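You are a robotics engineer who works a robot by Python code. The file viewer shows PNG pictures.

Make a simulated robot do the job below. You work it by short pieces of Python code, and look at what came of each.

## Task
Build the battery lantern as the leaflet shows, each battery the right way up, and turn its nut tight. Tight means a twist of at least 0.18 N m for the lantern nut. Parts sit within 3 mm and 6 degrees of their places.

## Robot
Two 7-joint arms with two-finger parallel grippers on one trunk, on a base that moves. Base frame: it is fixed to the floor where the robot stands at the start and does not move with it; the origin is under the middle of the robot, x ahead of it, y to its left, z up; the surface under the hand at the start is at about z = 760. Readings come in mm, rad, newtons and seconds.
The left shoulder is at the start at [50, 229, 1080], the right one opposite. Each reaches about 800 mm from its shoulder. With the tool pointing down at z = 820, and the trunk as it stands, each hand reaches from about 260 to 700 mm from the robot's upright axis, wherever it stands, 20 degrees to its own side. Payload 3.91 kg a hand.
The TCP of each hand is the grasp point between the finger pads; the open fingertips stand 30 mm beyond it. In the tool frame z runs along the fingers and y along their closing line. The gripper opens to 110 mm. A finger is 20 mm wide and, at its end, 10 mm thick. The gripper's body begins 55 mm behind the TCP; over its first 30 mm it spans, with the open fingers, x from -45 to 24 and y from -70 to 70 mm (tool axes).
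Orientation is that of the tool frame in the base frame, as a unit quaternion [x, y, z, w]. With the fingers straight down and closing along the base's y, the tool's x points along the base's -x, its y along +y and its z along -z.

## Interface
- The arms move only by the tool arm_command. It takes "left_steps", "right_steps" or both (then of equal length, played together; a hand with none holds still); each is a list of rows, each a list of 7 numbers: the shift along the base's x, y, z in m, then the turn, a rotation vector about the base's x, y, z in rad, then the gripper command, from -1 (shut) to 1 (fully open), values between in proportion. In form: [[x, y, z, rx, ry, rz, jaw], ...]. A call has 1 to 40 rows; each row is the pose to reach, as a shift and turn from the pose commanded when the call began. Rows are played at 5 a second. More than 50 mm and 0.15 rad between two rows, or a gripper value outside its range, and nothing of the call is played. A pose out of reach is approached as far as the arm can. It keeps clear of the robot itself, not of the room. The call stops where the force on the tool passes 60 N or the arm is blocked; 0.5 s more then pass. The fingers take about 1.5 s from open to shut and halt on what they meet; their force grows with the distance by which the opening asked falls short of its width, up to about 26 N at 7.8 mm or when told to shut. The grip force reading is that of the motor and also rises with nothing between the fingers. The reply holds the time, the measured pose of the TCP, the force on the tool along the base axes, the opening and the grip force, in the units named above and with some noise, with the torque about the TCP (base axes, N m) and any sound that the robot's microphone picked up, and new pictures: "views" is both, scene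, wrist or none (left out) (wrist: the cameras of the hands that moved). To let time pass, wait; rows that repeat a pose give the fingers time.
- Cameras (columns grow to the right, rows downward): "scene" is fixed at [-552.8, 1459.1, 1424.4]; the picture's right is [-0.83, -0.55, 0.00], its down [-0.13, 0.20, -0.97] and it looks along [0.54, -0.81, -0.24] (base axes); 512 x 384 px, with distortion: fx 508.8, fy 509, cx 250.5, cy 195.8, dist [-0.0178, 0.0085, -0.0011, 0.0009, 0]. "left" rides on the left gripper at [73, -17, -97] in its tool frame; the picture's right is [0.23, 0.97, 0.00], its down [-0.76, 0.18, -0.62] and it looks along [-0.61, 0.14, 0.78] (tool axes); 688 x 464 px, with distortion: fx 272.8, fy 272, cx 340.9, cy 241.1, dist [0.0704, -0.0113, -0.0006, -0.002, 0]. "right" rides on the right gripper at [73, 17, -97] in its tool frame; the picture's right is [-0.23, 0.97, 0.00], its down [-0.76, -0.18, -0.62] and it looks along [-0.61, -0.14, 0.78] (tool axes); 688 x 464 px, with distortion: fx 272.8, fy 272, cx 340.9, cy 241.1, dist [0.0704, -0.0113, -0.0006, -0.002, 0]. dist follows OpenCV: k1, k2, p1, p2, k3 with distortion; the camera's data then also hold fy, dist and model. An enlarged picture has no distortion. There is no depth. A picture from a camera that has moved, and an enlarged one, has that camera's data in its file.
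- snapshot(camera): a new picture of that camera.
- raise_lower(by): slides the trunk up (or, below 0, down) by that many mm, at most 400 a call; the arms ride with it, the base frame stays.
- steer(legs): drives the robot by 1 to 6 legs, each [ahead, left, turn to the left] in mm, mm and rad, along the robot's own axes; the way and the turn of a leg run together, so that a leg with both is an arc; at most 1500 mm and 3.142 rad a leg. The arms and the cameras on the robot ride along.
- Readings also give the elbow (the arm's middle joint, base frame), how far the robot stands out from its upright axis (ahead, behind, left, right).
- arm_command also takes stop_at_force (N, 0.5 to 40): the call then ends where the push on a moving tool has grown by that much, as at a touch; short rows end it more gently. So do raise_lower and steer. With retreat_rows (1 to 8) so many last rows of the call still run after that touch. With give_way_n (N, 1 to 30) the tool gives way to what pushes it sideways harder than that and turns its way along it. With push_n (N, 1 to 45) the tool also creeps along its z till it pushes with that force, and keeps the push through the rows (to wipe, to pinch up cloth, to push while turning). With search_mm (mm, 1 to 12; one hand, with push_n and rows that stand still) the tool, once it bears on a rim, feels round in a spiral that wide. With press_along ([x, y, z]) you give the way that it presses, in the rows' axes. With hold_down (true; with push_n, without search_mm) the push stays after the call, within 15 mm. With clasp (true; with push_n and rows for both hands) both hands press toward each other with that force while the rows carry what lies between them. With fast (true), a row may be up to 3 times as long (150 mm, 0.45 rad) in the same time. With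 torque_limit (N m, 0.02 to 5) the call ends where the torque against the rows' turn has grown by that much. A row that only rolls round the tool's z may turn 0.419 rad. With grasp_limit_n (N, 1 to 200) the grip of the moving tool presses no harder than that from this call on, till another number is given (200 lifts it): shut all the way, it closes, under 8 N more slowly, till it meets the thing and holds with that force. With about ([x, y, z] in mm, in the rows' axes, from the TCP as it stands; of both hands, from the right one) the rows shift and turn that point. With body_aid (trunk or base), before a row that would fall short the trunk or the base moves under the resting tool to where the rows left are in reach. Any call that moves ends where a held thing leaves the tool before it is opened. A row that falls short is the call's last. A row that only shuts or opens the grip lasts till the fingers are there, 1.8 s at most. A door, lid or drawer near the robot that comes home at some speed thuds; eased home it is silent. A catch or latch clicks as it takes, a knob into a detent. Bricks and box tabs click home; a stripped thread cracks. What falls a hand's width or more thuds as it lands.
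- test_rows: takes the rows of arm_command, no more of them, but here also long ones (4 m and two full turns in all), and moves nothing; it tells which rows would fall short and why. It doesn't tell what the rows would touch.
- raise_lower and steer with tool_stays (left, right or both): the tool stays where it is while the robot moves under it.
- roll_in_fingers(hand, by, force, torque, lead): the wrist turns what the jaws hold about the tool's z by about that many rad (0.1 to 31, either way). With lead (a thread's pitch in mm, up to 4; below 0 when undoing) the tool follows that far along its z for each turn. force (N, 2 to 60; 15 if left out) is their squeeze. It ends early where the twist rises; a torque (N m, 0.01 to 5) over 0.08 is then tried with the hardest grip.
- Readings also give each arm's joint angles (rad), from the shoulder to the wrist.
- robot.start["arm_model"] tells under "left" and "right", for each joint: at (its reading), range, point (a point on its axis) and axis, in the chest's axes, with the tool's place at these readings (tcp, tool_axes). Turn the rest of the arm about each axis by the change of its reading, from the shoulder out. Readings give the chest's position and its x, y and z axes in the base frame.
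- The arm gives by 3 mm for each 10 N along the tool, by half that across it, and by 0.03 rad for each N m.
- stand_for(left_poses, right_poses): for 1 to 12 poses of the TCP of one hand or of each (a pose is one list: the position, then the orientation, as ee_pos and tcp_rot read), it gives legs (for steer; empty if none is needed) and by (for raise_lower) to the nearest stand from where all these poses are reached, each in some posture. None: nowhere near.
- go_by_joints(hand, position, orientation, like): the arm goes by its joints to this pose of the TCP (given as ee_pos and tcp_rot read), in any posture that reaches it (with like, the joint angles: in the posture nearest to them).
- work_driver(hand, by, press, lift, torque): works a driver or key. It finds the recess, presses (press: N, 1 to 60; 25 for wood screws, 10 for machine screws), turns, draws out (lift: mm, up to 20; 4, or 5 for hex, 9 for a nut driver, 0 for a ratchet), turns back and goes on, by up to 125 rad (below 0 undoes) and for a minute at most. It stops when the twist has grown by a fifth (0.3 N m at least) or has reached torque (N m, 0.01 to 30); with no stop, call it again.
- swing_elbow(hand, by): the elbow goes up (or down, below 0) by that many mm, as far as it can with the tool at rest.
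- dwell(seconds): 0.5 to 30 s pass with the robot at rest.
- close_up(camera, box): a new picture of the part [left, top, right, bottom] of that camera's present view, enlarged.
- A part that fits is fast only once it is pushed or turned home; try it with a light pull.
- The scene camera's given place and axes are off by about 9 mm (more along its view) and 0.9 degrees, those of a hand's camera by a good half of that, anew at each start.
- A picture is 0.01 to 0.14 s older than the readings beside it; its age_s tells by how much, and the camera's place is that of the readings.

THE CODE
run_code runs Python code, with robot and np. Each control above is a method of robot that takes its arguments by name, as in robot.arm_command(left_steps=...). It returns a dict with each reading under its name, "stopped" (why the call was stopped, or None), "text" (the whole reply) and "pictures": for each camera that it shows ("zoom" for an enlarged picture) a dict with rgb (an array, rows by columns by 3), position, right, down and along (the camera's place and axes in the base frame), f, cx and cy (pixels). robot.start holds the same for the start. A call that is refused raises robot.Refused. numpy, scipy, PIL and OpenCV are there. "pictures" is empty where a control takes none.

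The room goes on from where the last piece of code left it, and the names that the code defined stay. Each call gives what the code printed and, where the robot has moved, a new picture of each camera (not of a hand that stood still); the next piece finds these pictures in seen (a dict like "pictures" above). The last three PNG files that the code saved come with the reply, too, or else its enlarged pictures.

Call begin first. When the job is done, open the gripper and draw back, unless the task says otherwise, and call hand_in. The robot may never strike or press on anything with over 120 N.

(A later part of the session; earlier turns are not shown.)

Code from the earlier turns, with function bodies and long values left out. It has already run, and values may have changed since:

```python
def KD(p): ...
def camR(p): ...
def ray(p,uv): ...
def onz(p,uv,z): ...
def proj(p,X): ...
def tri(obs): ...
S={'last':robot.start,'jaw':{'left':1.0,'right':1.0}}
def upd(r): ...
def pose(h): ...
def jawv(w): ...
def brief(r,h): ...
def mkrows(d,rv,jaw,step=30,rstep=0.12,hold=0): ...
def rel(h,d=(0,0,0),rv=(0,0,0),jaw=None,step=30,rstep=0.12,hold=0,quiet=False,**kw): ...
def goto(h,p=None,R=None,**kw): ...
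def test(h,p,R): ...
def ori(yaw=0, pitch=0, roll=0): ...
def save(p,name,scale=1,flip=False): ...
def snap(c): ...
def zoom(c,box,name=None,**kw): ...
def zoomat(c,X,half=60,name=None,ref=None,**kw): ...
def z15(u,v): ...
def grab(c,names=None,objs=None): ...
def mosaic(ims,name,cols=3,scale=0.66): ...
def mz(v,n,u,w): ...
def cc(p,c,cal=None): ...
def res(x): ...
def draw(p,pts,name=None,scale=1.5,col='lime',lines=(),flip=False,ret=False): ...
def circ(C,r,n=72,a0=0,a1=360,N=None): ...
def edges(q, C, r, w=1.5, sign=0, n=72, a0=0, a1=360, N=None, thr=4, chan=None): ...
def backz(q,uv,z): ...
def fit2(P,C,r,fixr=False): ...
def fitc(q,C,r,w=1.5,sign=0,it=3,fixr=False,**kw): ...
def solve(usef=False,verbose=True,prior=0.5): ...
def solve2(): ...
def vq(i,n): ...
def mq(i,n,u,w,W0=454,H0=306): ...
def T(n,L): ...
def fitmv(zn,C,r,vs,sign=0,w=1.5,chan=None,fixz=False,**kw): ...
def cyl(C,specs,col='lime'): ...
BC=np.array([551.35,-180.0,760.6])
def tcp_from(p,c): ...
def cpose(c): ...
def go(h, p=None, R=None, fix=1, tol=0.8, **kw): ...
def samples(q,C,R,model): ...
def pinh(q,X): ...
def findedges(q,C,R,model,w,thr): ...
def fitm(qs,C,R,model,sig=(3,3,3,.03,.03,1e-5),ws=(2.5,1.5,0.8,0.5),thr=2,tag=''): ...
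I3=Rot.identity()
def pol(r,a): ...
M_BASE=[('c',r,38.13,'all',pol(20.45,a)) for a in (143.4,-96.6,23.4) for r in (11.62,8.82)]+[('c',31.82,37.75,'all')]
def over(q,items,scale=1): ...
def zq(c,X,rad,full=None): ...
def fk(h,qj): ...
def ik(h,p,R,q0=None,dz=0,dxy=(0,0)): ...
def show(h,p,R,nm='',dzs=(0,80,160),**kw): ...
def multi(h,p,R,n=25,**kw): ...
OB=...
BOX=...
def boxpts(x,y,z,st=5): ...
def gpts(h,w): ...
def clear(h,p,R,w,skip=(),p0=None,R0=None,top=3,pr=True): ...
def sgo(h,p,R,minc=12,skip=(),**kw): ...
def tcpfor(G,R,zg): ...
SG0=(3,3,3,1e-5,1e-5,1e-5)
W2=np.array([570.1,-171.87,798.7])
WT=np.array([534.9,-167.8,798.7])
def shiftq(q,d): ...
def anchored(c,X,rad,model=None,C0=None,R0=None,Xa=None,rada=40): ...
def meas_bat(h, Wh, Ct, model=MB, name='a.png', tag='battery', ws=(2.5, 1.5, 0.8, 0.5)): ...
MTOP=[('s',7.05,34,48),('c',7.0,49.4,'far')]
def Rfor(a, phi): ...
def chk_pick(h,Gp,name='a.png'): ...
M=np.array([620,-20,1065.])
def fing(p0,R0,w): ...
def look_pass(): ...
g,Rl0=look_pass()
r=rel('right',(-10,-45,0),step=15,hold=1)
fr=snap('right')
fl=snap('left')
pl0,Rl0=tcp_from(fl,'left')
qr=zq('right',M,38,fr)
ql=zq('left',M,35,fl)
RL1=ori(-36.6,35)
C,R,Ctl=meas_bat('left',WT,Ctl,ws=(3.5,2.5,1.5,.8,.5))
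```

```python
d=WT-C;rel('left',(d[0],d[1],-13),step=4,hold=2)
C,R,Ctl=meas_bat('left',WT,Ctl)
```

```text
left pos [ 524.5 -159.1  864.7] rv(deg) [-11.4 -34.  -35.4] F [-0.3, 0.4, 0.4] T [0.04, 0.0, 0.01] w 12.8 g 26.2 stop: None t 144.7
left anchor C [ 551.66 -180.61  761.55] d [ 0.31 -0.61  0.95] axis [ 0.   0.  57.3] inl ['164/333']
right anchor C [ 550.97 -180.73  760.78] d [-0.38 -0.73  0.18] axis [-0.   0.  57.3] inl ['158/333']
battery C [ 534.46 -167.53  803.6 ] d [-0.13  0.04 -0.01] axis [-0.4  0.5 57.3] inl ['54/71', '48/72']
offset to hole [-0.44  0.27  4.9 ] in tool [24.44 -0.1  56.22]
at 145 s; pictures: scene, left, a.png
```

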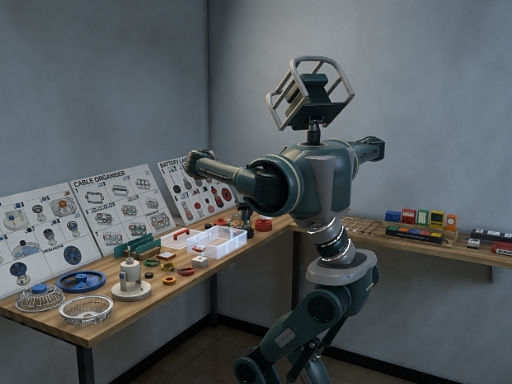

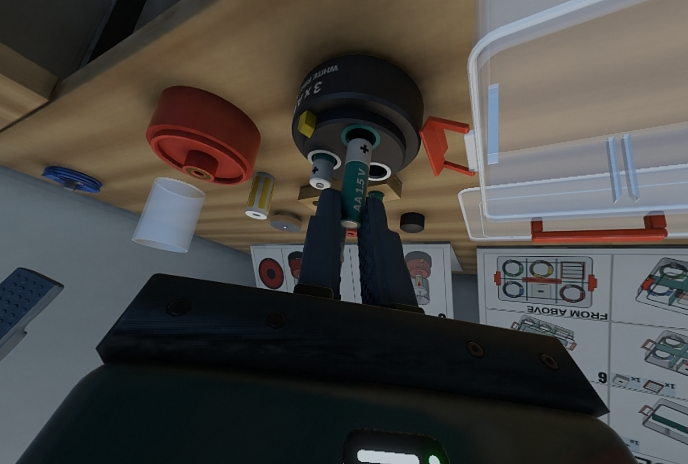

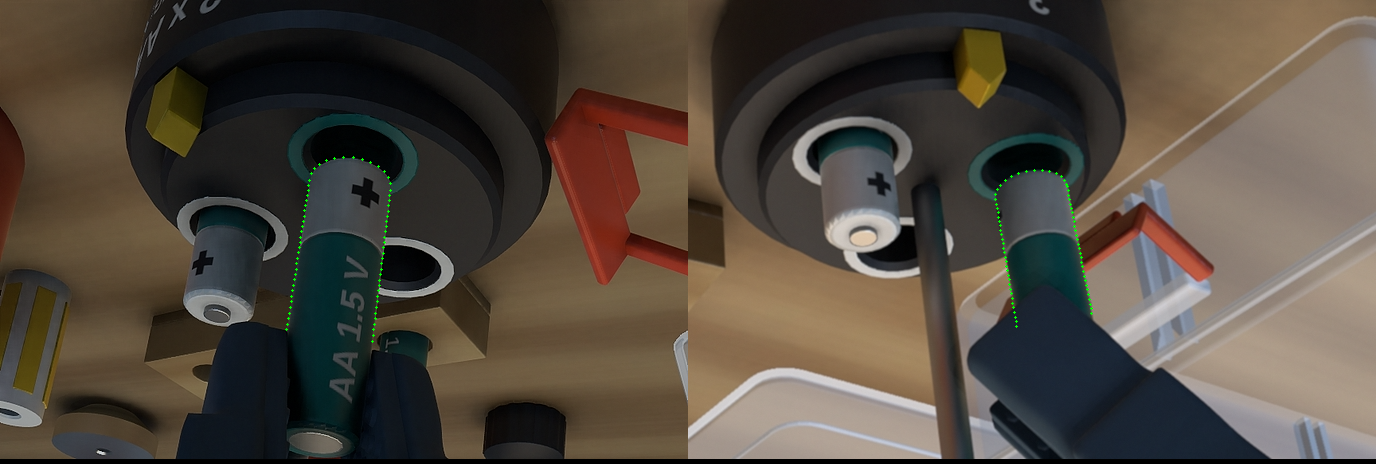

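```python
r=rel('left',(0.4,-0.25,-13),step=2,hold=1,stop_at_force=3)
if not r['stopped']:
    r=rel('left',(0,0,-20),step=2,hold=2,stop_at_force=3)
ql,_,pr,Rr=anchored('left',WT+[0,0,10],36);qr,_,_,_=anchored('right',WT+[0,0,10],36)
print('battery bottom',pr+Rr.apply(Ctl)-WT)
mosaic([ql,qr],'a.png',cols=2,scale=1)
```

```text
left pos [ 527.3 -161.2  849.8] rv(deg) [-11.5 -33.9 -35.4] F [-1.2, -0.3, 0.5] T [0.05, 0.06, 0.01] w 12.8 g 26.1 stop: None t 146.6
left pos [ 526.5 -162.5  830.6] rv(deg) [-11.4 -33.9 -35.4] F [-0.3, -0.3, -0.8] T [0.0, 0.01, 0.02] w 12.8 g 26.2 stop: None t 149.2
left anchor C [ 551.3  -181.39  760.54] d [-0.05 -1.39 -0.06] axis [-0.  -0.  57.3] inl ['92/333']
right anchor C [ 550.92 -180.72  760.77] d [-0.43 -0.72  0.17] axis [-0.  -0.  57.3] inl ['130/333']
battery bottom [ -0.357  -0.754 -28.071]
at 149 s; pictures: scene, left, a.png
```

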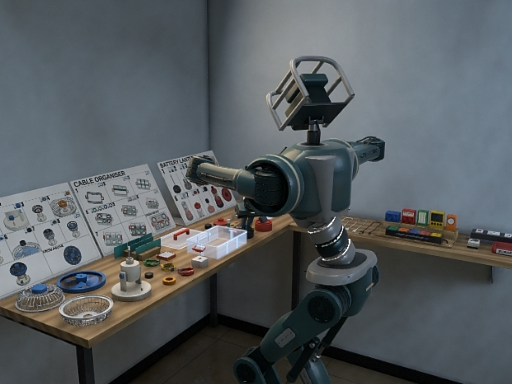

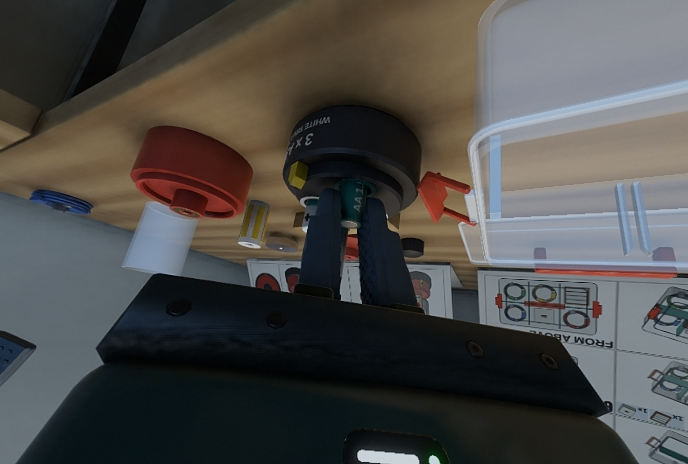

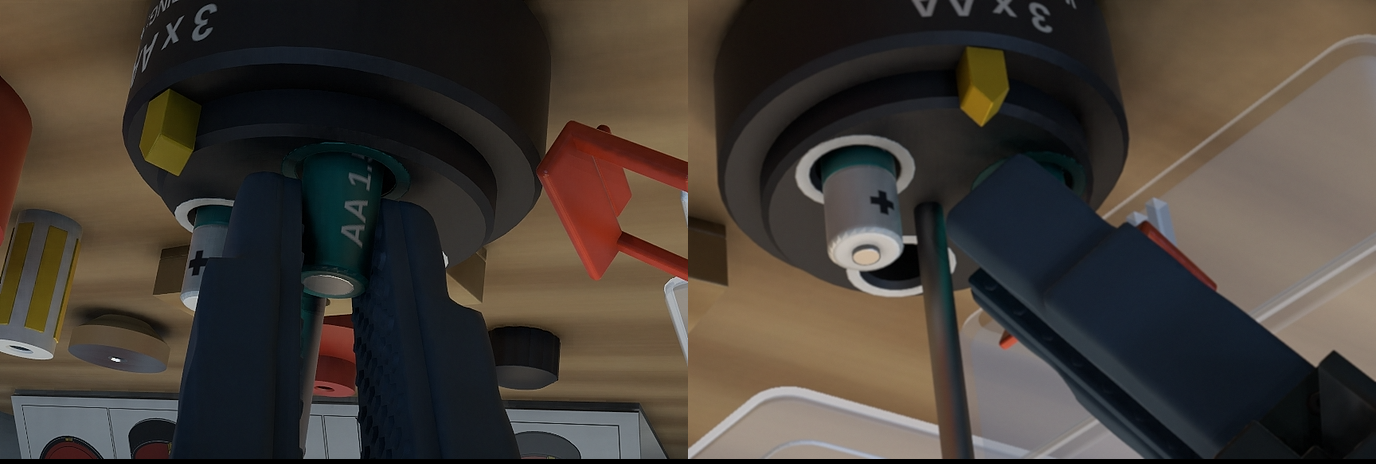

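```python
r=rel('left',jaw=jawv(22),hold=1)
r=rel('left',(-8,6,30),step=8)
r=rel('left',(-25,18,35),step=15,hold=1)
ql,_,pr,Rr=anchored('left',WT+[0,0,10],36);qr,_,_,_=anchored('right',WT+[0,0,10],36)
C,R=fitm([ql,qr],WT-[0,0,31],I3,MTOP,sig=(1,1,4,.03,.03,1e-5),ws=(3,2.5,1.5,.8,.5),tag='seated');print(C-WT)
mosaic([over(q,[(C,R,MTOP,'lime')]) for q in (ql,qr)],'a.png',cols=2,scale=1)
OB['wt']=(534.9,-167.8,7,818)
R2=ori(20,-30);R2p=ori(0,-30)
for y in (9,0,-15,-30): clear('right',tcpfor([639.4,-195.5,810.3],ori(y,-30),19.5),ori(y,-30),30,top=4)
clear('right',tcpfor(W2+[0,0,16],R2,19.5),R2,22,top=6)
show('right',tcpfor([639.4,-195.5,810.3],R2p,19.5),R2p,dzs=(0,));show('right',tcpfor(W2+[0,0,16],R2,19.5),R2,dzs=(0,))
```

```text
left pos [ 526.4 -162.5  830.8] rv(deg) [-11.4 -33.9 -35.4] F [-0.6, 0.2, -0.2] T [0.02, 0.03, 0.01] w 21.7 g 0.0 stop: None t 150.0
left pos [ 519.6 -155.9  860.2] rv(deg) [-11.4 -33.9 -35.3] F [-0.5, -0.2, 0.1] T [-0.02, 0.01, 0.02] w 21.7 g 0.2 stop: None t 151.3
left pos [ 494.4 -137.4  895.1] rv(deg) [-11.4 -33.9 -35.3] F [0.0, -0.3, 1.0] T [0.04, 0.06, -0.01] w 21.7 g 0.0 stop: None t 152.6
left anchor C [ 551.28 -179.49  759.93] d [-0.07  0.51 -0.67] axis [ 0.   0.  57.3] inl ['182/333']
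right anchor C [ 550.92 -180.78  760.72] d [-0.43 -0.78  0.12] axis [-0.   0.  57.3] inl ['163/333']
seated C [ 534.74 -168.29  768.67] d [-0.16 -0.49  0.97] axis [-0.5 -0.4 57.3] inl ['36/42', '26/42']
[ -0.156  -0.493 -30.032]
  clear: [('fing-b2', 7.8), ('fing-holder', 18.2), ('fing-base', 29.6), ('fing-table', 35.6)]
  clear: [('fing-b2', 7.7), ('fing-holder', 18.2), ('fing-base', 32.9), ('fing-table', 35.6)]
  clear: [('fing-b2', 7.7), ('fing-holder', 18.2), ('fing-base', 34.3), ('fing-table', 35.6)]
  clear: [('fing-b2', 7.7), ('fing-holder', 18.2), ('fing-base', 29.2), ('fing-table', 35.6)]
  clear: [('fing-base', 1.6), ('fing-latch', 4.7), ('fing-w1', 8.7), ('fing-rod', 8.7), ('fing-wt', 10.8), ('cam-rod', 11.5)]
 dz 0 err 0.0 margin 0.32 j6 [ 1.58  0.32 -2.09  0.82  2.16 -1.69  0.4 ] elbow [ 479. -295. 1091.]
 dz 0 err 0.0 margin 0.40 j6 [ 1.67  0.42 -2.09  1.32  2.03 -1.61  0.43] elbow [ 468. -325. 1118.]
at 153 s; pictures: scene, left, a.png
```

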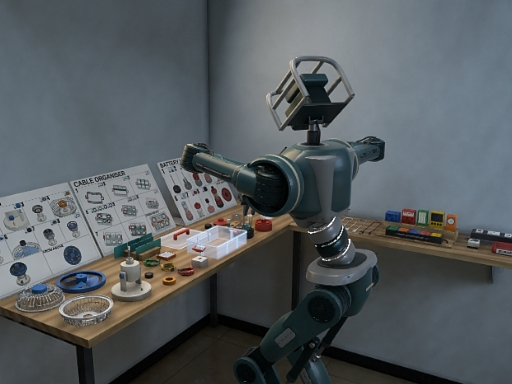

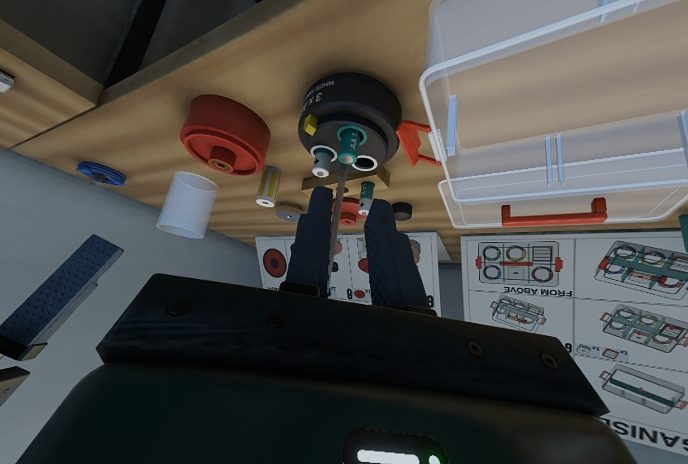

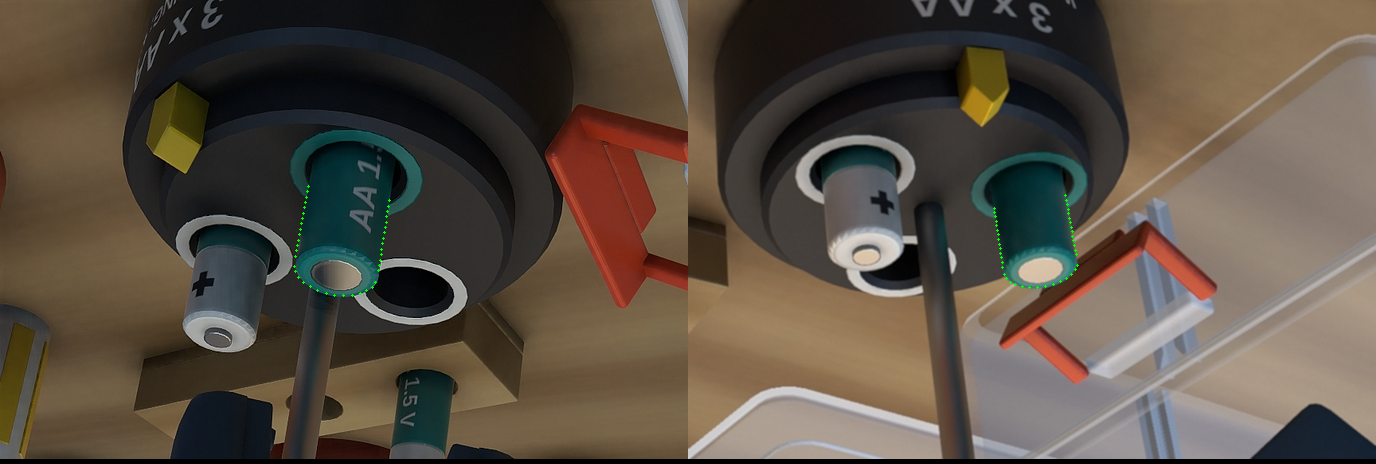

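```python
sgo('left',[500,-60,950],ori(-50,25),fix=0,jaw=1.0)
sgo('left',[515,-45,925],ori(-68,22),fix=0)
R2=ori(14,-30);Gp=np.array([639.5,-195.5,810.3])
sgo('right',[520,-320,1010],ori(25,0),fix=0,jaw=jawv(30))
sgo('right',[650,-290,960],ori(14,-25),fix=0)
sgo('right',tcpfor(Gp,R2,19.5)+[5,0,70],R2,fix=0)
sgo('right',tcpfor(Gp,R2,19.5)+[0,0,22],R2,minc=6,step=15)
print(S['last']['right_joint angles'])
full=snap('right');q=zq('right',Gp,25,full);p0,R0=tcp_from(full,'right')
mt=[('c',7,49.4,'all')]
C,R=fitm([q],[Gp[0],Gp[1],763.0],I3,mt,sig=(1.5,1.5,.5,.005,.005,1e-5))
save(over(q,[(C,R,mt,'lime')]),'a.png')
```

```text
clear: [('fing-box', 43.5), ('fing-rod', 46.5), ('fing-latch', 53.2)]
left at [500.2 -62.5 950.9] err [ 0.2 -2.5  0.9] [ 0.26  0.06 -0.36] F [0.3, -0.2, -0.7] w 107.3 elbow [475.0, 292.6, 1182.0]
  clear: [('fing-box', 71.4), ('fing-latch', 96.8), ('fing-rod', 100.1)]
left at [513.9 -44.  926.2] err [-1.1  1.   1.2] [-0.29 -0.15  0.33] F [-0.2, -0.3, -0.2] w 110.0 elbow [477.8, 315.7, 1158.6]
  clear: [('fing-hous', 91.8), ('fing-rod', 101.1), ('fing-table', 133.9)]
right at [ 518.7 -321.8 1011.5] err [-1.3 -1.8  1.5] [-0.12  0.05  0.06] F [0.2, -0.3, 0.2] w 29.6 elbow [298.3, -495.6, 1100.7]
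  clear: [('fing-rod', 104.4), ('body-rod', 119.5), ('fing-led', 124.7)]
right at [ 648.1 -288.9  957.3] err [-1.9  1.1 -2.7] [-0.09 -0.11  0.09] F [1.1, -0.7, -0.3] w 29.6 elbow [443.3, -372.6, 1140.5]
  clear: [('fing-b2', 52.9), ('fing-latch', 70.3), ('fing-rod', 70.4)]
right at [ 657.8 -194.9  897.1] err [ 3.8 -1.8 -0. ] [ 0.29  0.08 -0.13] F [0.5, -0.1, 0.4] w 29.6 elbow [478.3, -294.0, 1114.0]
  clear: [('fing-b2', 9.0), ('fing-base', 39.7), ('fing-holder', 40.2)]
right at [ 649.4 -192.9  847.3] err [ 0.5  0.3 -1.9] [ 0.26 -0.02 -0.06] F [0.3, -0.4, 0.0] w 29.6 elbow [477.4, -297.7, 1088.0]
[1.545, 0.326, -1.885, 0.86, 1.908, -1.815, 0.267]
 C [ 639.83 -194.83  763.01] d [0.33 0.67 0.01] axis [ 0.   0.  57.3] inl ['17/28']
at 161 s; pictures: scene, right, left, a.png
```

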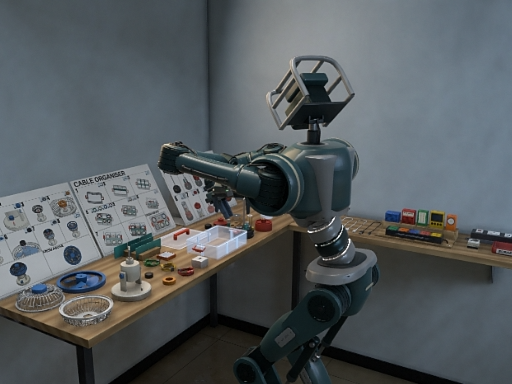

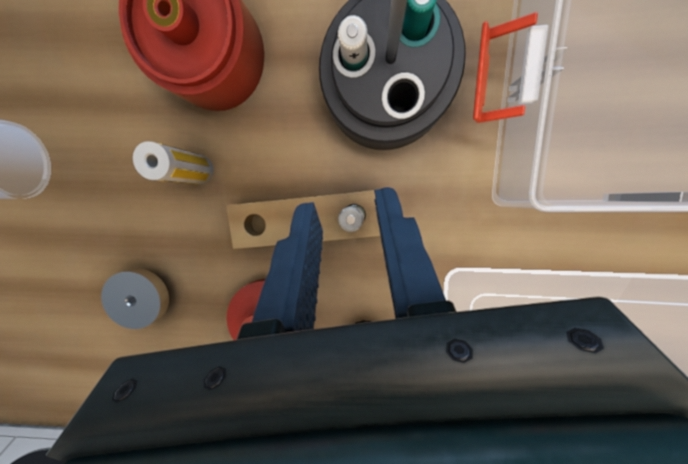

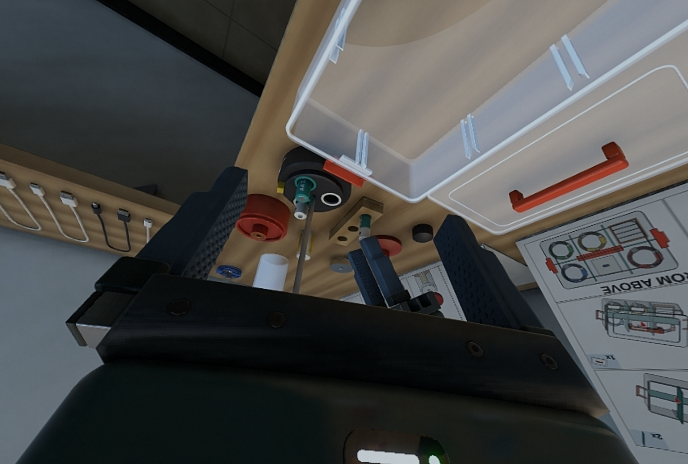

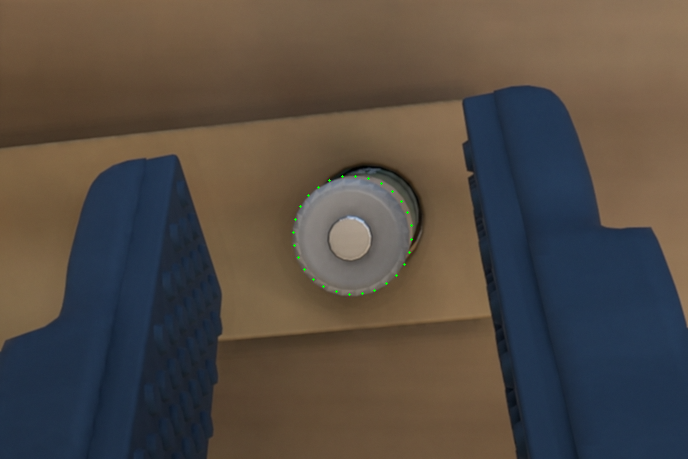

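```python
Gp=np.array([639.7,-195.0,809.8])
go('right',tcpfor(Gp,R2,19.5),R2,step=8,fix=0)
for i in range(3):
    full=snap('right');q=zq('right',Gp,25,full);p0,R0=tcp_from(full,'right')
    C,R=fitm([q],[Gp[0],Gp[1],763.0],I3,mt,sig=(1.5,1.5,.5,.005,.005,1e-5))
    g=R0.inv().apply(C+[0,0,47]-p0);print('G in tool',g)
    if abs(g[1]-0.3)<0.6 and abs(g[0])<1.5 and abs(g[2]-19.3)<1.5: break
    rel('right',R0.apply(g-[0,0.3,19.3]),hold=2)
ql=zq('left',Gp,30)
mosaic([over(q,[(C,R,mt,'lime')]),ql],'a.png',cols=2,scale=1)
r=rel('right',jaw=-1,hold=2)
p0,R0=cpose('right');Ct2=R0.inv().apply(C+[0,0,0.7]-p0);print(Ct2)
r=rel('right',(0,0,25),step=5)
r=rel('right',(0,0,35),step=15,hold=1)
del OB['b2']
```

```text
right at [ 649.6 -191.4  825.9] err [ 0.5  1.2 -0.7] [ 0.33  0.07 -0.09] F [-0.2, 0.0, -0.1] w 29.6 elbow [479.5, -290.5, 1075.4]
 C [ 639.31 -193.71  762.98] d [-0.39  1.29 -0.02] axis [-0.   0.  57.3] inl ['15/28']
G in tool [ 1.165  0.169 19.108]
right pos [ 648.3 -191.6  828. ] rv(deg) [-4.  30.1 13.8] F [0.3, 0.6, 0.7] T [-0.02, 0.01, 0.03] w 12.9 g 26.5 stop: None t 163.5
[-22.98    0.64   61.412]
right pos [ 649.6 -191.3  853. ] rv(deg) [-3.8 30.  13.6] F [-0.3, 0.5, 0.0] T [-0.01, 0.01, -0.01] w 12.9 g 25.4 stop: None t 165.1
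right pos [ 649.  -189.9  891.3] rv(deg) [-3.8 30.  13.6] F [0.2, 0.2, -0.5] T [0.0, -0.03, 0.02] w 12.9 g 25.9 stop: None t 166.1
at 166 s; pictures: scene, right, a.png
```

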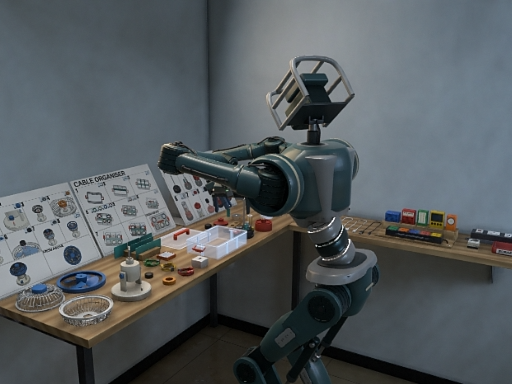

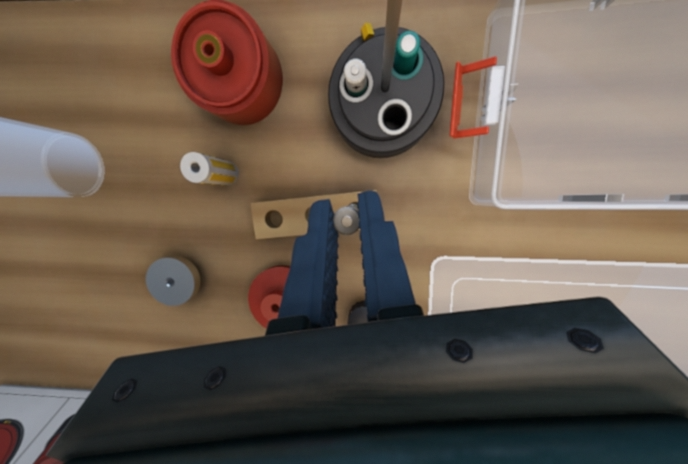

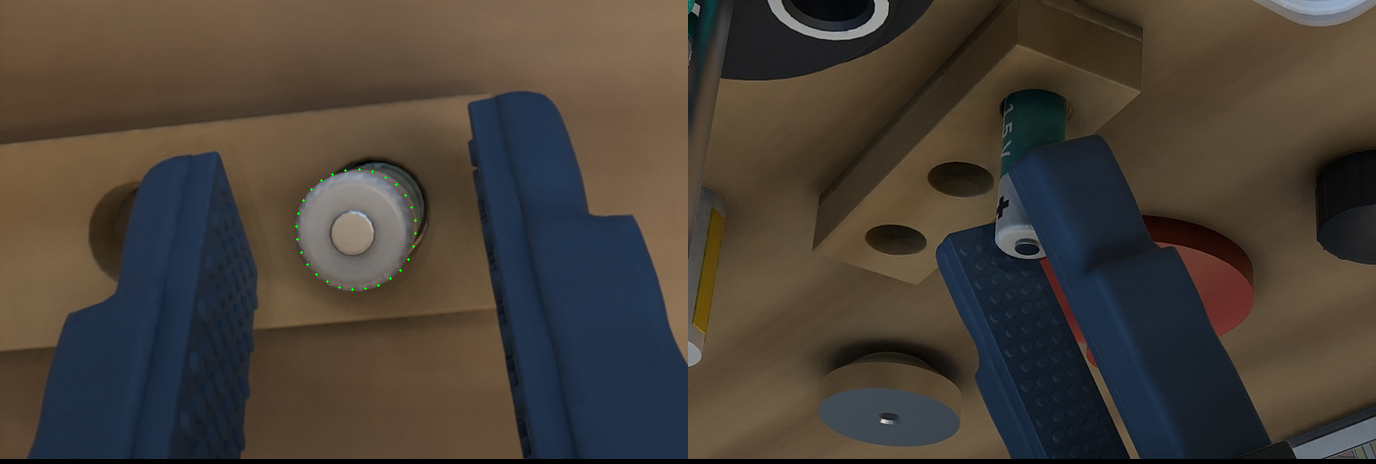

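```python
sgo('right',W2+[18,4,20]-R2.apply(Ct2),R2,fix=0,step=15)
sgo('right',W2+[1.5,0.3,13]-R2.apply(Ct2),R2,minc=5,step=8)
def meas_bat2(Ct):
    qr,_,pr,Rr=anchored('right',W2+[0,0,25],30);ql,_,_,_=anchored('left',W2+[0,0,15],36)
    ms=[[('c',6.9,48.9,'all'),('c',2.6,50.2,'all')],[('s',7.05,1.5,28),('c',7.0,0.5,'near')]]
    C,R=fitm([qr,ql],pr+Rr.apply(Ct),I3,ms,sig=(2,2,2,.015,.015,1e-5),ws=(2.5,1.5,.8,.5),tag='battery')
    print('offset to hole',(C-W2).round(2),'in tool',Rr.inv().apply(C-pr).round(2))
    mosaic([over(q,[(C,R,m,'lime'),(BC,I3,M_BASE,'red')]) for q,m in zip((qr,ql),ms)],'a.png',cols=2,scale=1)
    return C,R,Rr.inv().apply(C-pr)
C,R,Ct2=meas_bat2(Ct2)
```

```text
clear: [('fing-rod', 23.1), ('fing-latch', 34.6), ('fing-box', 49.8)]
right at [ 596.5 -166.9  883.2] err [-2.2 -1.  -0.2] [-0.21  0.    0.17] F [-1.2, 0.0, -0.1] w 12.9 elbow [464.6, -333.3, 1114.0]
  clear: [('fing-rod', 6.6), ('fing-latch', 30.9), ('body-rod', 36.6)]
right at [ 582.3 -170.   877.2] err [ 0.  -0.4  0.9] [ 0.03 -0.3   0.21] F [-0.4, -0.4, -0.9] w 12.9 elbow [458.2, -346.2, 1115.3]
right anchor C [ 552.3  -179.36  759.96] d [ 0.95  0.64 -0.64] axis [ 0.   0.  57.3] inl ['122/333']
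left anchor C [ 550.58 -180.48  759.53] d [-0.77 -0.48 -1.07] axis [ 0.  -0.  57.3] inl ['147/333']
battery C [ 571.61 -173.01  814.53] d [ 0.57 -0.42  1.4 ] axis [-0.4  0.  57.3] inl ['30/51', '43/66']
offset to hole [ 1.51 -1.14 15.83] in tool [-22.68   0.09  59.98]
at 169 s; pictures: scene, right, a.png
```

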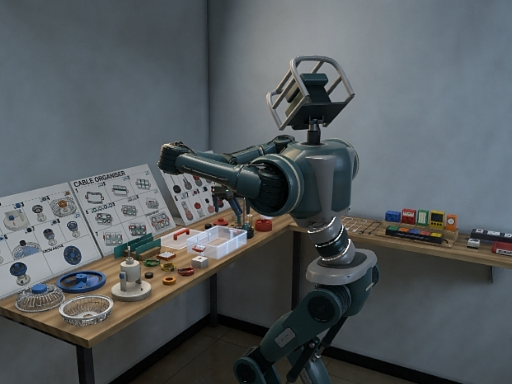

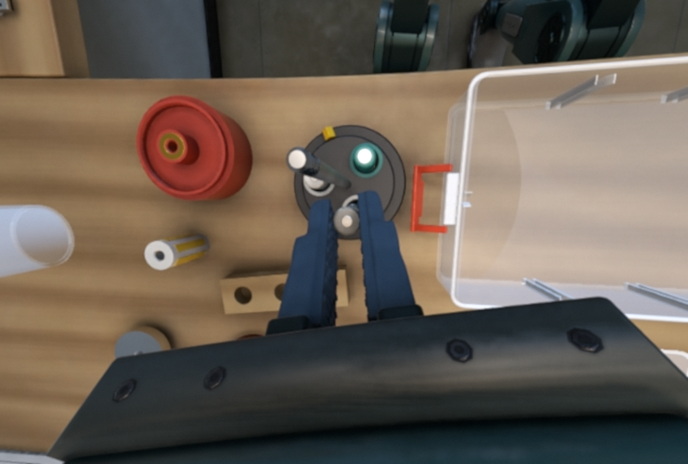

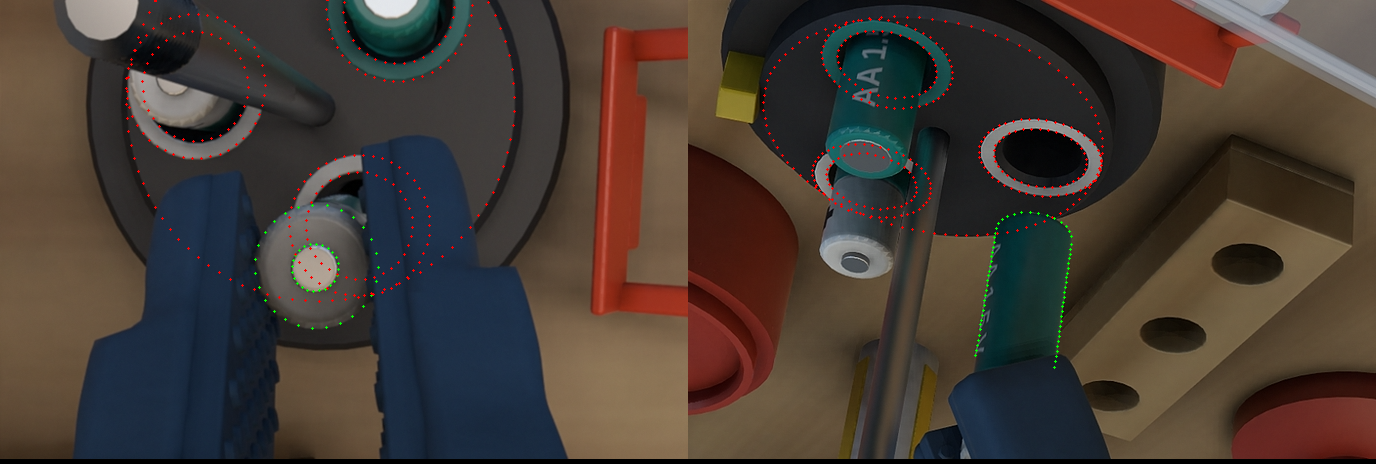

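```python
d=W2-C;rel('right',(d[0],d[1],-11.5),step=4,hold=2)
C,R,Ct2=meas_bat2(Ct2)
```

```text
right pos [ 579.9 -169.7  866.4] rv(deg) [-3.6 29.5 13.7] F [-1.2, 0.2, 0.3] T [0.0, 0.03, 0.02] w 12.9 g 26.3 stop: None t 169.8
right anchor C [ 553.12 -180.12  758.42] d [ 1.77 -0.12 -2.18] axis [ 0.   0.  57.3] inl ['137/333']
left anchor C [ 550.44 -180.32  759.77] d [-0.91 -0.32 -0.83] axis [ 0.  -0.  57.3] inl ['114/333']
battery C [ 570.06 -171.7   803.26] d [-0.01  0.02 -0.31] axis [-0.4 -0.  57.3] inl ['26/51', '37/66']
offset to hole [-0.04  0.17  4.56] in tool [-22.82   0.11  60.25]
at 170 s; pictures: scene, right, a.png
```

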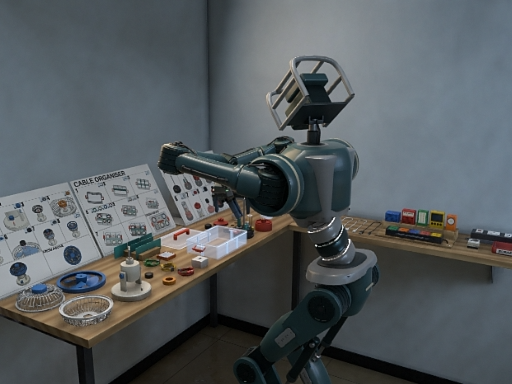

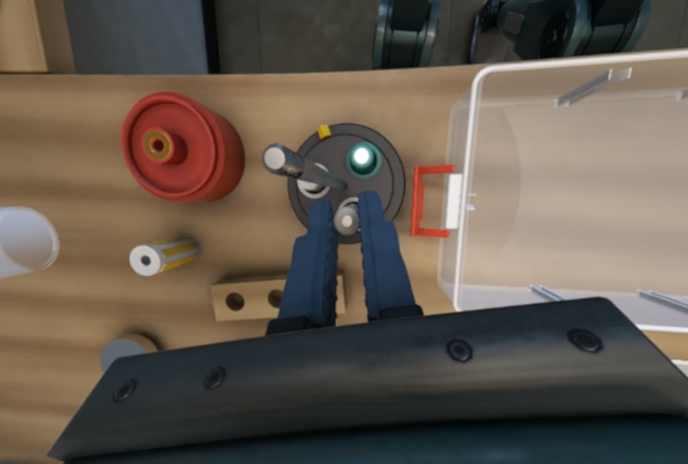

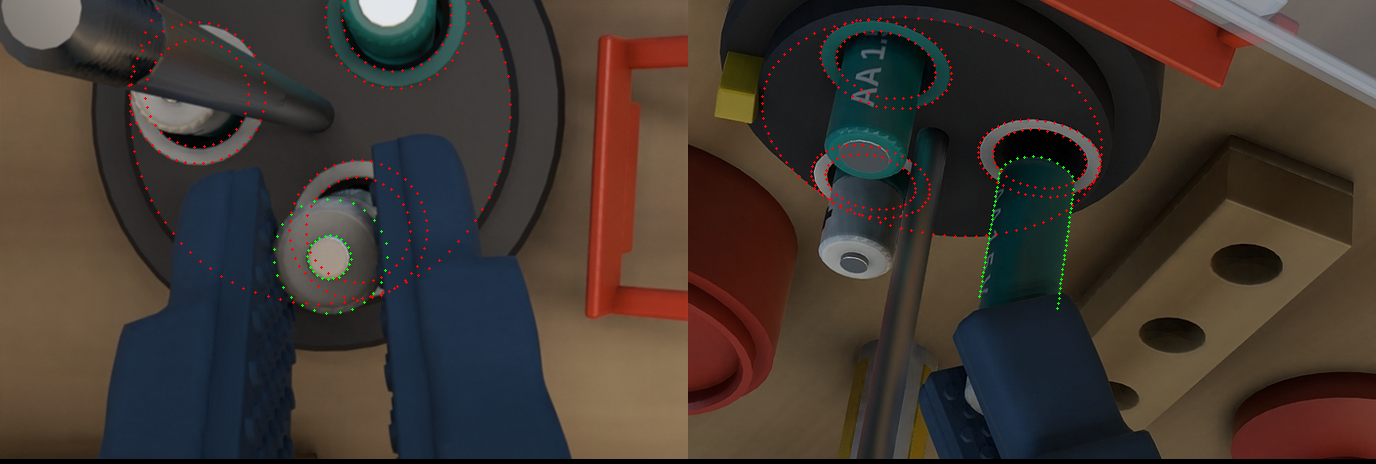

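```python
r=rel('right',(0,-0.1,-13),step=2,hold=1,stop_at_force=3)
if not r['stopped']:
    r=rel('right',(0,0,-20),step=2,hold=2,stop_at_force=3)
ql,_,_,_=anchored('left',W2+[0,0,10],36);pr,Rr=cpose('right')
print('battery bottom',pr+Rr.apply(Ct2)-W2)
save(ql,'a.png')
```

```text
right pos [ 580.7 -168.1  853.8] rv(deg) [-3.6 29.5 13.7] F [0.5, 0.7, -0.9] T [-0.01, 0.01, 0.02] w 12.9 g 26.0 stop: None t 171.6
right pos [ 580.2 -168.4  832.7] rv(deg) [-3.6 29.5 13.7] F [-1.0, 0.0, -0.1] T [0.0, -0.01, -0.04] w 12.9 g 26.0 stop: None t 174.2
left anchor C [ 550.91 -180.57  759.68] d [-0.44 -0.57 -0.92] axis [ 0.  -0.  57.3] inl ['122/333']
battery bottom [  1.607  -0.249 -29.312]
at 174 s; pictures: scene, right, a.png
```

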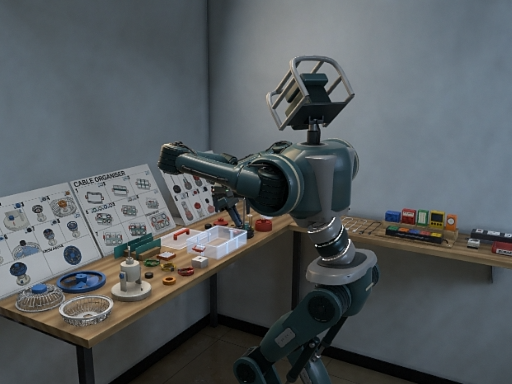

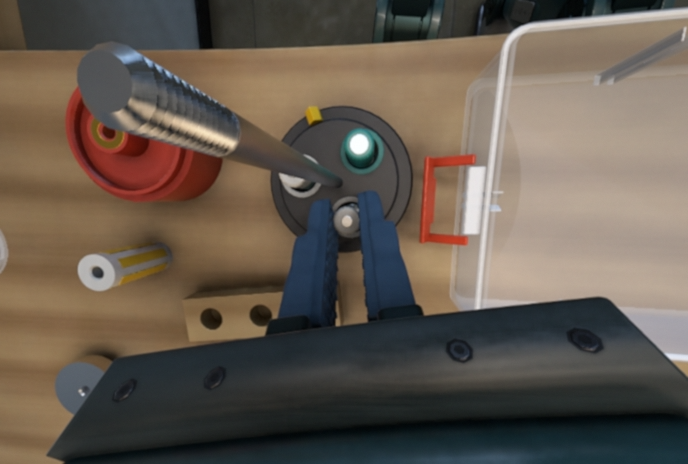

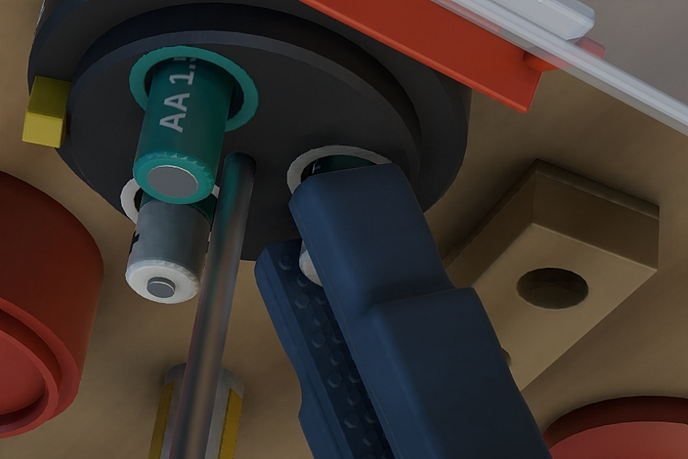

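```python
r=rel('right',jaw=jawv(21),hold=1)
r=rel('right',(8,1,30),step=8)
r=rel('right',(35,-5,50),step=15,hold=1)
ql,_,_,_=anchored('left',BC+[0,0,48],40)
C,R=fitm([ql],W2-[0,0,31],I3,MTOP,sig=(.5,.5,4,.01,.01,1e-5),ws=(3,2.5,1.5,.8,.5),tag='seated');print(C-W2)
save(over(ql,[(C,R,MTOP,'lime')]),'a.png')
OB['w2']=(570.1,-171.9,7,818)
def oncyl(q,uv,C,r):
    o,d=ray(q,uv);oc=o[:2]-np.array(C[:2]);a=d[:2]@d[:2];b=oc@d[:2];c=oc@oc-r*r
    t=(-b-np.sqrt(b*b-a*c))/a;X=o+t*d;return np.degrees(np.arctan2(X[1]-C[1],X[0]-C[0])).round(1),X[2].round(1)
HC=np.array([533.78,-302.72,760.6])
q=vq(3,'hous')
for uv in [(449,86),(467,102),(514,77),(500,58),(483,121),(543,93),(497,93)]: print(uv,oncyl(q,z15(*uv),HC,37))
save(q['rgb'][20:110,270:400],'b.png',scale=7)
```

```text
right pos [ 580.2 -168.5  832.7] rv(deg) [-3.6 29.5 13.7] F [-0.2, 0.4, 0.5] T [0.01, -0.01, -0.01] w 20.7 g 0.1 stop: None t 175.0
right pos [ 587.6 -167.5  864.6] rv(deg) [-3.6 29.5 13.7] F [-0.1, -0.6, 0.8] T [0.0, -0.05, 0.01] w 20.7 g 0.1 stop: None t 176.3
right pos [ 622.9 -172.2  914.3] rv(deg) [-3.6 29.5 13.7] F [-0.2, -0.9, -0.4] T [-0.04, 0.01, -0.01] w 20.7 g 0.0 stop: None t 177.7
left anchor C [ 550.89 -180.65  759.69] d [-0.46 -0.65 -0.91] axis [ 0.  -0.  57.3] inl ['151/333']
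seated C [ 570.35 -171.77  767.61] d [ 0.25  0.1  -0.09] axis [ 0.2  0.1 57.3] inl ['32/42']
[  0.253   0.099 -31.091]
(449, 86) (np.float64(-58.3), np.float64(763.1))
(467, 102) (np.float64(-58.7), np.float64(774.4))
(514, 77) (np.float64(-70.9), np.float64(774.1))
(500, 58) (np.float64(-72.2), np.float64(762.2))
(483, 121) (np.float64(-58.2), np.float64(785.7))
(543, 93) (np.float64(-72.8), np.float64(786.5))
(497, 93) (np.float64(-65.1), np.float64(777.8))
at 178 s; pictures: scene, right, a.png, b.png
```

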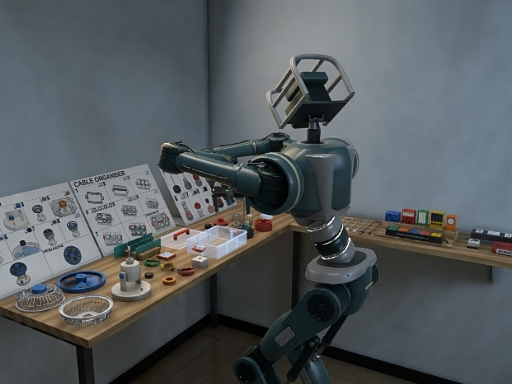

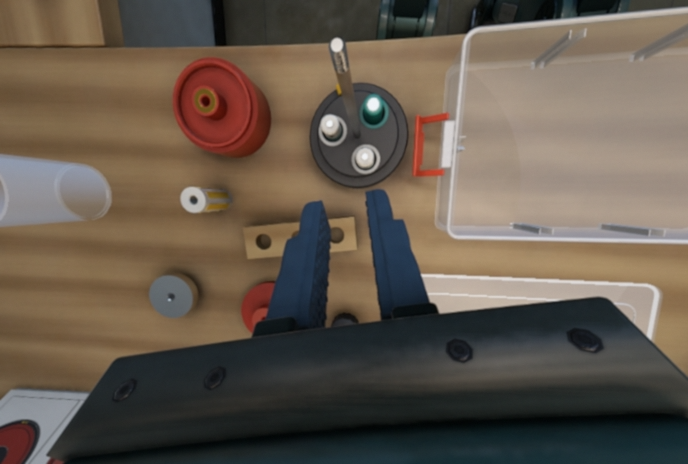

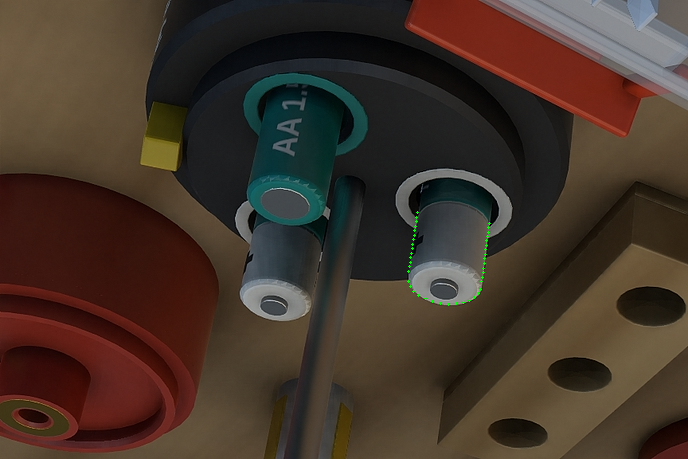

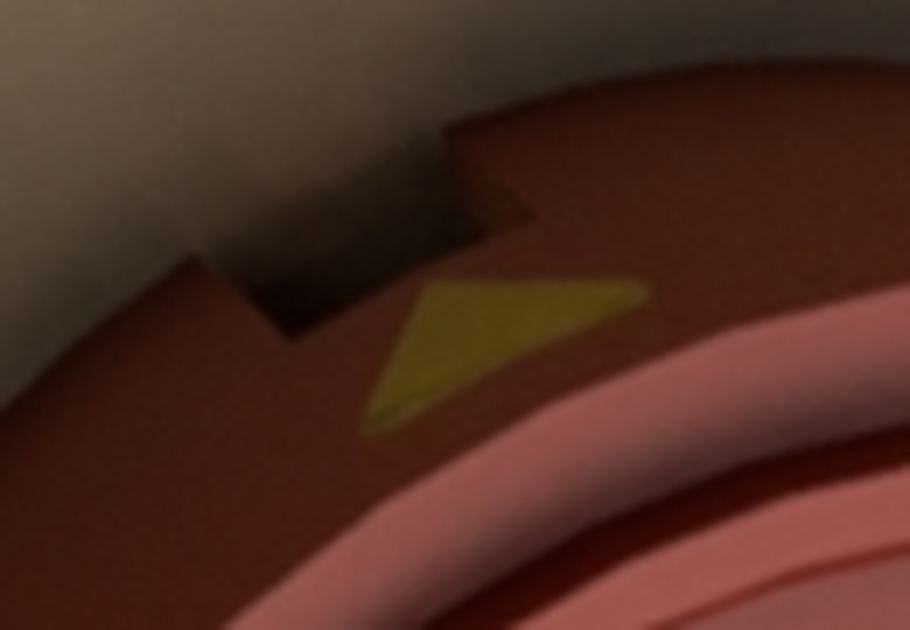

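```python
A=[(0,354,74),(1,808,90),(5,361,125),(6,819,131)];B=[(0,355,188),(1,804,182),(5,343,219),(6,789,215)]
C_=[(0,411,66),(1,868,82),(5,404,141),(6,857,151)];D_=[(0,409,172),(1,855,171),(5,384,229),(6,831,228)]
for L in (A,B,C_,D_): print(T('base',L))
Rp=ori(60,45)
for th in (40,45,50):
  for psi in (45,60):
    Rp=ori(psi,th);print(th,psi)
    clear('right',tcpfor(HC+[0,0,21],Rp,18),Rp,90,top=5);clear('right',tcpfor(BC+[0,0,51],Rp,18),Rp,86,top=5,skip=('w1','w2','wt','hous'))
    show('right',tcpfor(HC+[0,0,21],Rp,18),Rp,dzs=(0,));show('right',tcpfor(BC+[0,0,205],Rp,18),Rp,dzs=(0,))
```

```text
(array([ 537.086, -132.921,  795.947]), [0.83, 2.39, 0.5, 1.78])
(array([ 581.58 , -131.321,  797.922]), [0.29, 0.53, 0.21, 0.35])
(array([ 537.766, -113.223,  801.208]), [0.6, 0.26, 0.47, 0.94])
(array([ 578.702, -111.22 ,  803.041]), [0.54, 0.64, 0.94, 0.48])
40 45
  clear: [('fing-table', 5.4), ('fing-hous', 8.0), ('fing-led', 20.6), ('body-hous', 30.2), ('cam-table', 33.6)]
  clear: [('fing-base', 1.0), ('body-rod', 9.5), ('fing-latch', 13.7), ('fing-box', 19.7), ('fing-table', 35.4)]
 dz 0 err 0.0 margin 0.49 j4 [ 0.23  1.5  -0.76  2.02  1.59 -0.47 -0.48] elbow [ 200. -523. 1073.]
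 dz 0 err 0.0 margin 0.21 j4 [ 1.46  1.33 -1.37  2.3   1.47 -0.98  0.23] elbow [ 272. -510. 1097.]
40 60
  clear: [('fing-table', 5.4), ('fing-hous', 8.0), ('fing-led', 12.1), ('body-hous', 30.2), ('cam-table', 33.6)]
  clear: [('fing-base', 1.0), ('body-rod', 9.5), ('fing-latch', 25.3), ('fing-box', 28.2), ('fing-holder', 30.6)]
 dz 0 err 0.0 margin 0.62 j4 [-0.02  1.35 -0.36  1.89  1.8  -0.79 -0.94] elbow [ 196. -515. 1027.]
 dz 0 err 0.0 margin 0.33 j4 [ 1.42  1.31 -1.33  2.18  1.74 -0.99 -0.22] elbow [ 275. -509. 1094.]
45 45
  clear: [('fing-table', 5.4), ('fing-hous', 8.0), ('fing-led', 20.5), ('cam-table', 21.0), ('body-hous', 29.3)]
  clear: [('fing-base', 1.0), ('fing-latch', 13.5), ('body-rod', 16.8), ('fing-box', 19.5), ('fing-table', 35.4)]
 dz 0 err 0.0 margin 0.51 j4 [ 0.16  1.53 -0.75  2.01  1.8  -0.34 -0.69] elbow [ 197. -523. 1079.]
 dz 0 err 0.0 margin 0.19 j4 [ 1.33  1.38 -1.28  2.33  1.43 -0.87  0.21] elbow [ 256. -515. 1091.]
45 60
  clear: [('fing-table', 5.4), ('fing-hous', 8.0), ('fing-led', 12.0), ('cam-table', 21.0), ('body-hous', 29.3)]
  clear: [('fing-base', 1.0), ('body-rod', 16.8), ('fing-latch', 25.2), ('fing-box', 28.0), ('fing-holder', 30.1)]
 dz 0 err 0.0 margin 0.65 j4 [-0.19  1.24 -0.14  1.86  1.83 -0.84 -1.05] elbow [ 178. -507.  999.]
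 dz 0 err 0.0 margin 0.32 j4 [ 1.23  1.35 -1.17  2.19  1.75 -0.91 -0.28] elbow [ 261. -513. 1083.]
50 45
  clear: [('fing-table', 5.6), ('fing-hous', 8.0), ('cam-table', 8.4), ('fing-led', 20.4), ('body-hous', 28.7)]
  clear: [('fing-base', 1.0), ('fing-latch', 13.5), ('fing-box', 19.5), ('body-rod', 24.0), ('fing-table', 35.6)]
 dz 0 err 0.0 margin 0.53 j4 [-0.29  1.5  -0.33  1.98  2.08 -0.28 -1.02] elbow [ 189. -523. 1073.]
 dz 0 err 0.0 margin 0.16 j4 [ 1.22  1.43 -1.22  2.35  1.39 -0.75  0.19] elbow [ 240. -518. 1088.]
50 60
  clear: [('fing-table', 5.6), ('fing-hous', 8.0), ('cam-table', 8.4), ('fing-led', 12.0), ('body-hous', 28.7)]
  clear: [('fing-base', 1.0), ('body-rod', 24.0), ('fing-latch', 25.1), ('fing-box', 28.0), ('fing-holder', 29.6)]
 dz 0 err 0.0 margin 0.68 j4 [-0.26  1.06  0.04  1.83  1.8  -0.96 -1.12] elbow [ 159. -486.  954.]
 dz 0 err 0.0 margin 0.31 j4 [ 0.83  1.35 -0.77  2.2   1.75 -0.87 -0.34] elbow [ 247. -514. 1060.]
at 178 s; pictures: none, as the robot has not moved
```

```python
BOX['latch']=([533,-136],[586,-100],806)
sgo('left',[450,-20,980],ori(-45,20),fix=0)
for y in (65,20,-26): clear('right',[HC[0],HC[1],799],ori(y,0),96,top=4,skip=('hous',))
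sgo('right',[630,-260,980],ori(25,-15),fix=0,jaw=jawv(96))
sgo('right',[HC[0]+10,HC[1]-15,950],ori(65,0),fix=0)
sgo('right',[HC[0],HC[1],860],ori(65,0),fix=0)
M_H=[('c',10.95,45.7,'all'),('c',8.9,45.7,'all'),('c',36.99,31.8,'all'),('c',32.82,36.77,'all'),('c',30.59,36.74,'all')]
full=snap('right');q=zq('right',HC+[0,0,30],48,full)
C,R=fitm([q],HC,I3,M_H,sig=SG0,tag='housing')
save(over(q,[(C,R,M_H,'lime')],1.5),'a.png')
```

```text
clear: [('fing-box', 71.8), ('fing-latch', 111.5), ('fing-rod', 121.4)]
left at [447.7 -20.6 979.8] err [-2.3 -0.6 -0.2] [ 0.03 -0.06 -0.3 ] F [-0.3, -0.5, 0.1] w 110.0 elbow [456.7, 316.8, 1219.7]
  clear: [('fing-led', 4.2), ('fing-table', 8.4), ('fing-holder', 41.1), ('body-led', 47.0)]
  clear: [('fing-table', 8.4), ('fing-base', 22.9), ('body-rod', 38.6), ('body-w1', 38.9)]
  clear: [('fing-table', 8.4), ('fing-base', 17.5), ('fing-w1', 32.5), ('body-w1', 42.6)]
  clear: [('fing-rod', 43.3), ('fing-box', 75.0), ('fing-w2', 76.8)]
right at [ 630.6 -260.7  976.6] err [ 0.6 -0.7 -3.4] [-0.1   0.28  0.05] F [0.3, 0.1, 0.7] w 95.7 elbow [418.7, -400.3, 1163.1]
  clear: [('fing-rod', 50.2), ('body-rod', 86.1), ('fing-led', 113.3)]
right at [ 543.4 -320.2  950.8] err [-0.4 -2.5  0.8] [-0.08 -0.27 -0.16] F [0.0, 0.6, 0.4] w 95.7 elbow [299.8, -497.9, 1131.4]
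  clear: [('fing-led', 25.4), ('fing-hous', 25.9), ('fing-holder', 67.0)]
right at [ 532.2 -301.2  860.1] err [-1.6  1.5  0.1] [0.31 0.17 0.26] F [-0.1, -0.4, -0.6] w 95.7 elbow [311.7, -492.5, 1106.0]
housing C [ 533.08 -303.47  760.07] d [-0.7  -0.75 -0.53] axis [-0.  -0.  57.3] inl ['282/348']
at 183 s; pictures: scene, right, left, a.png
```

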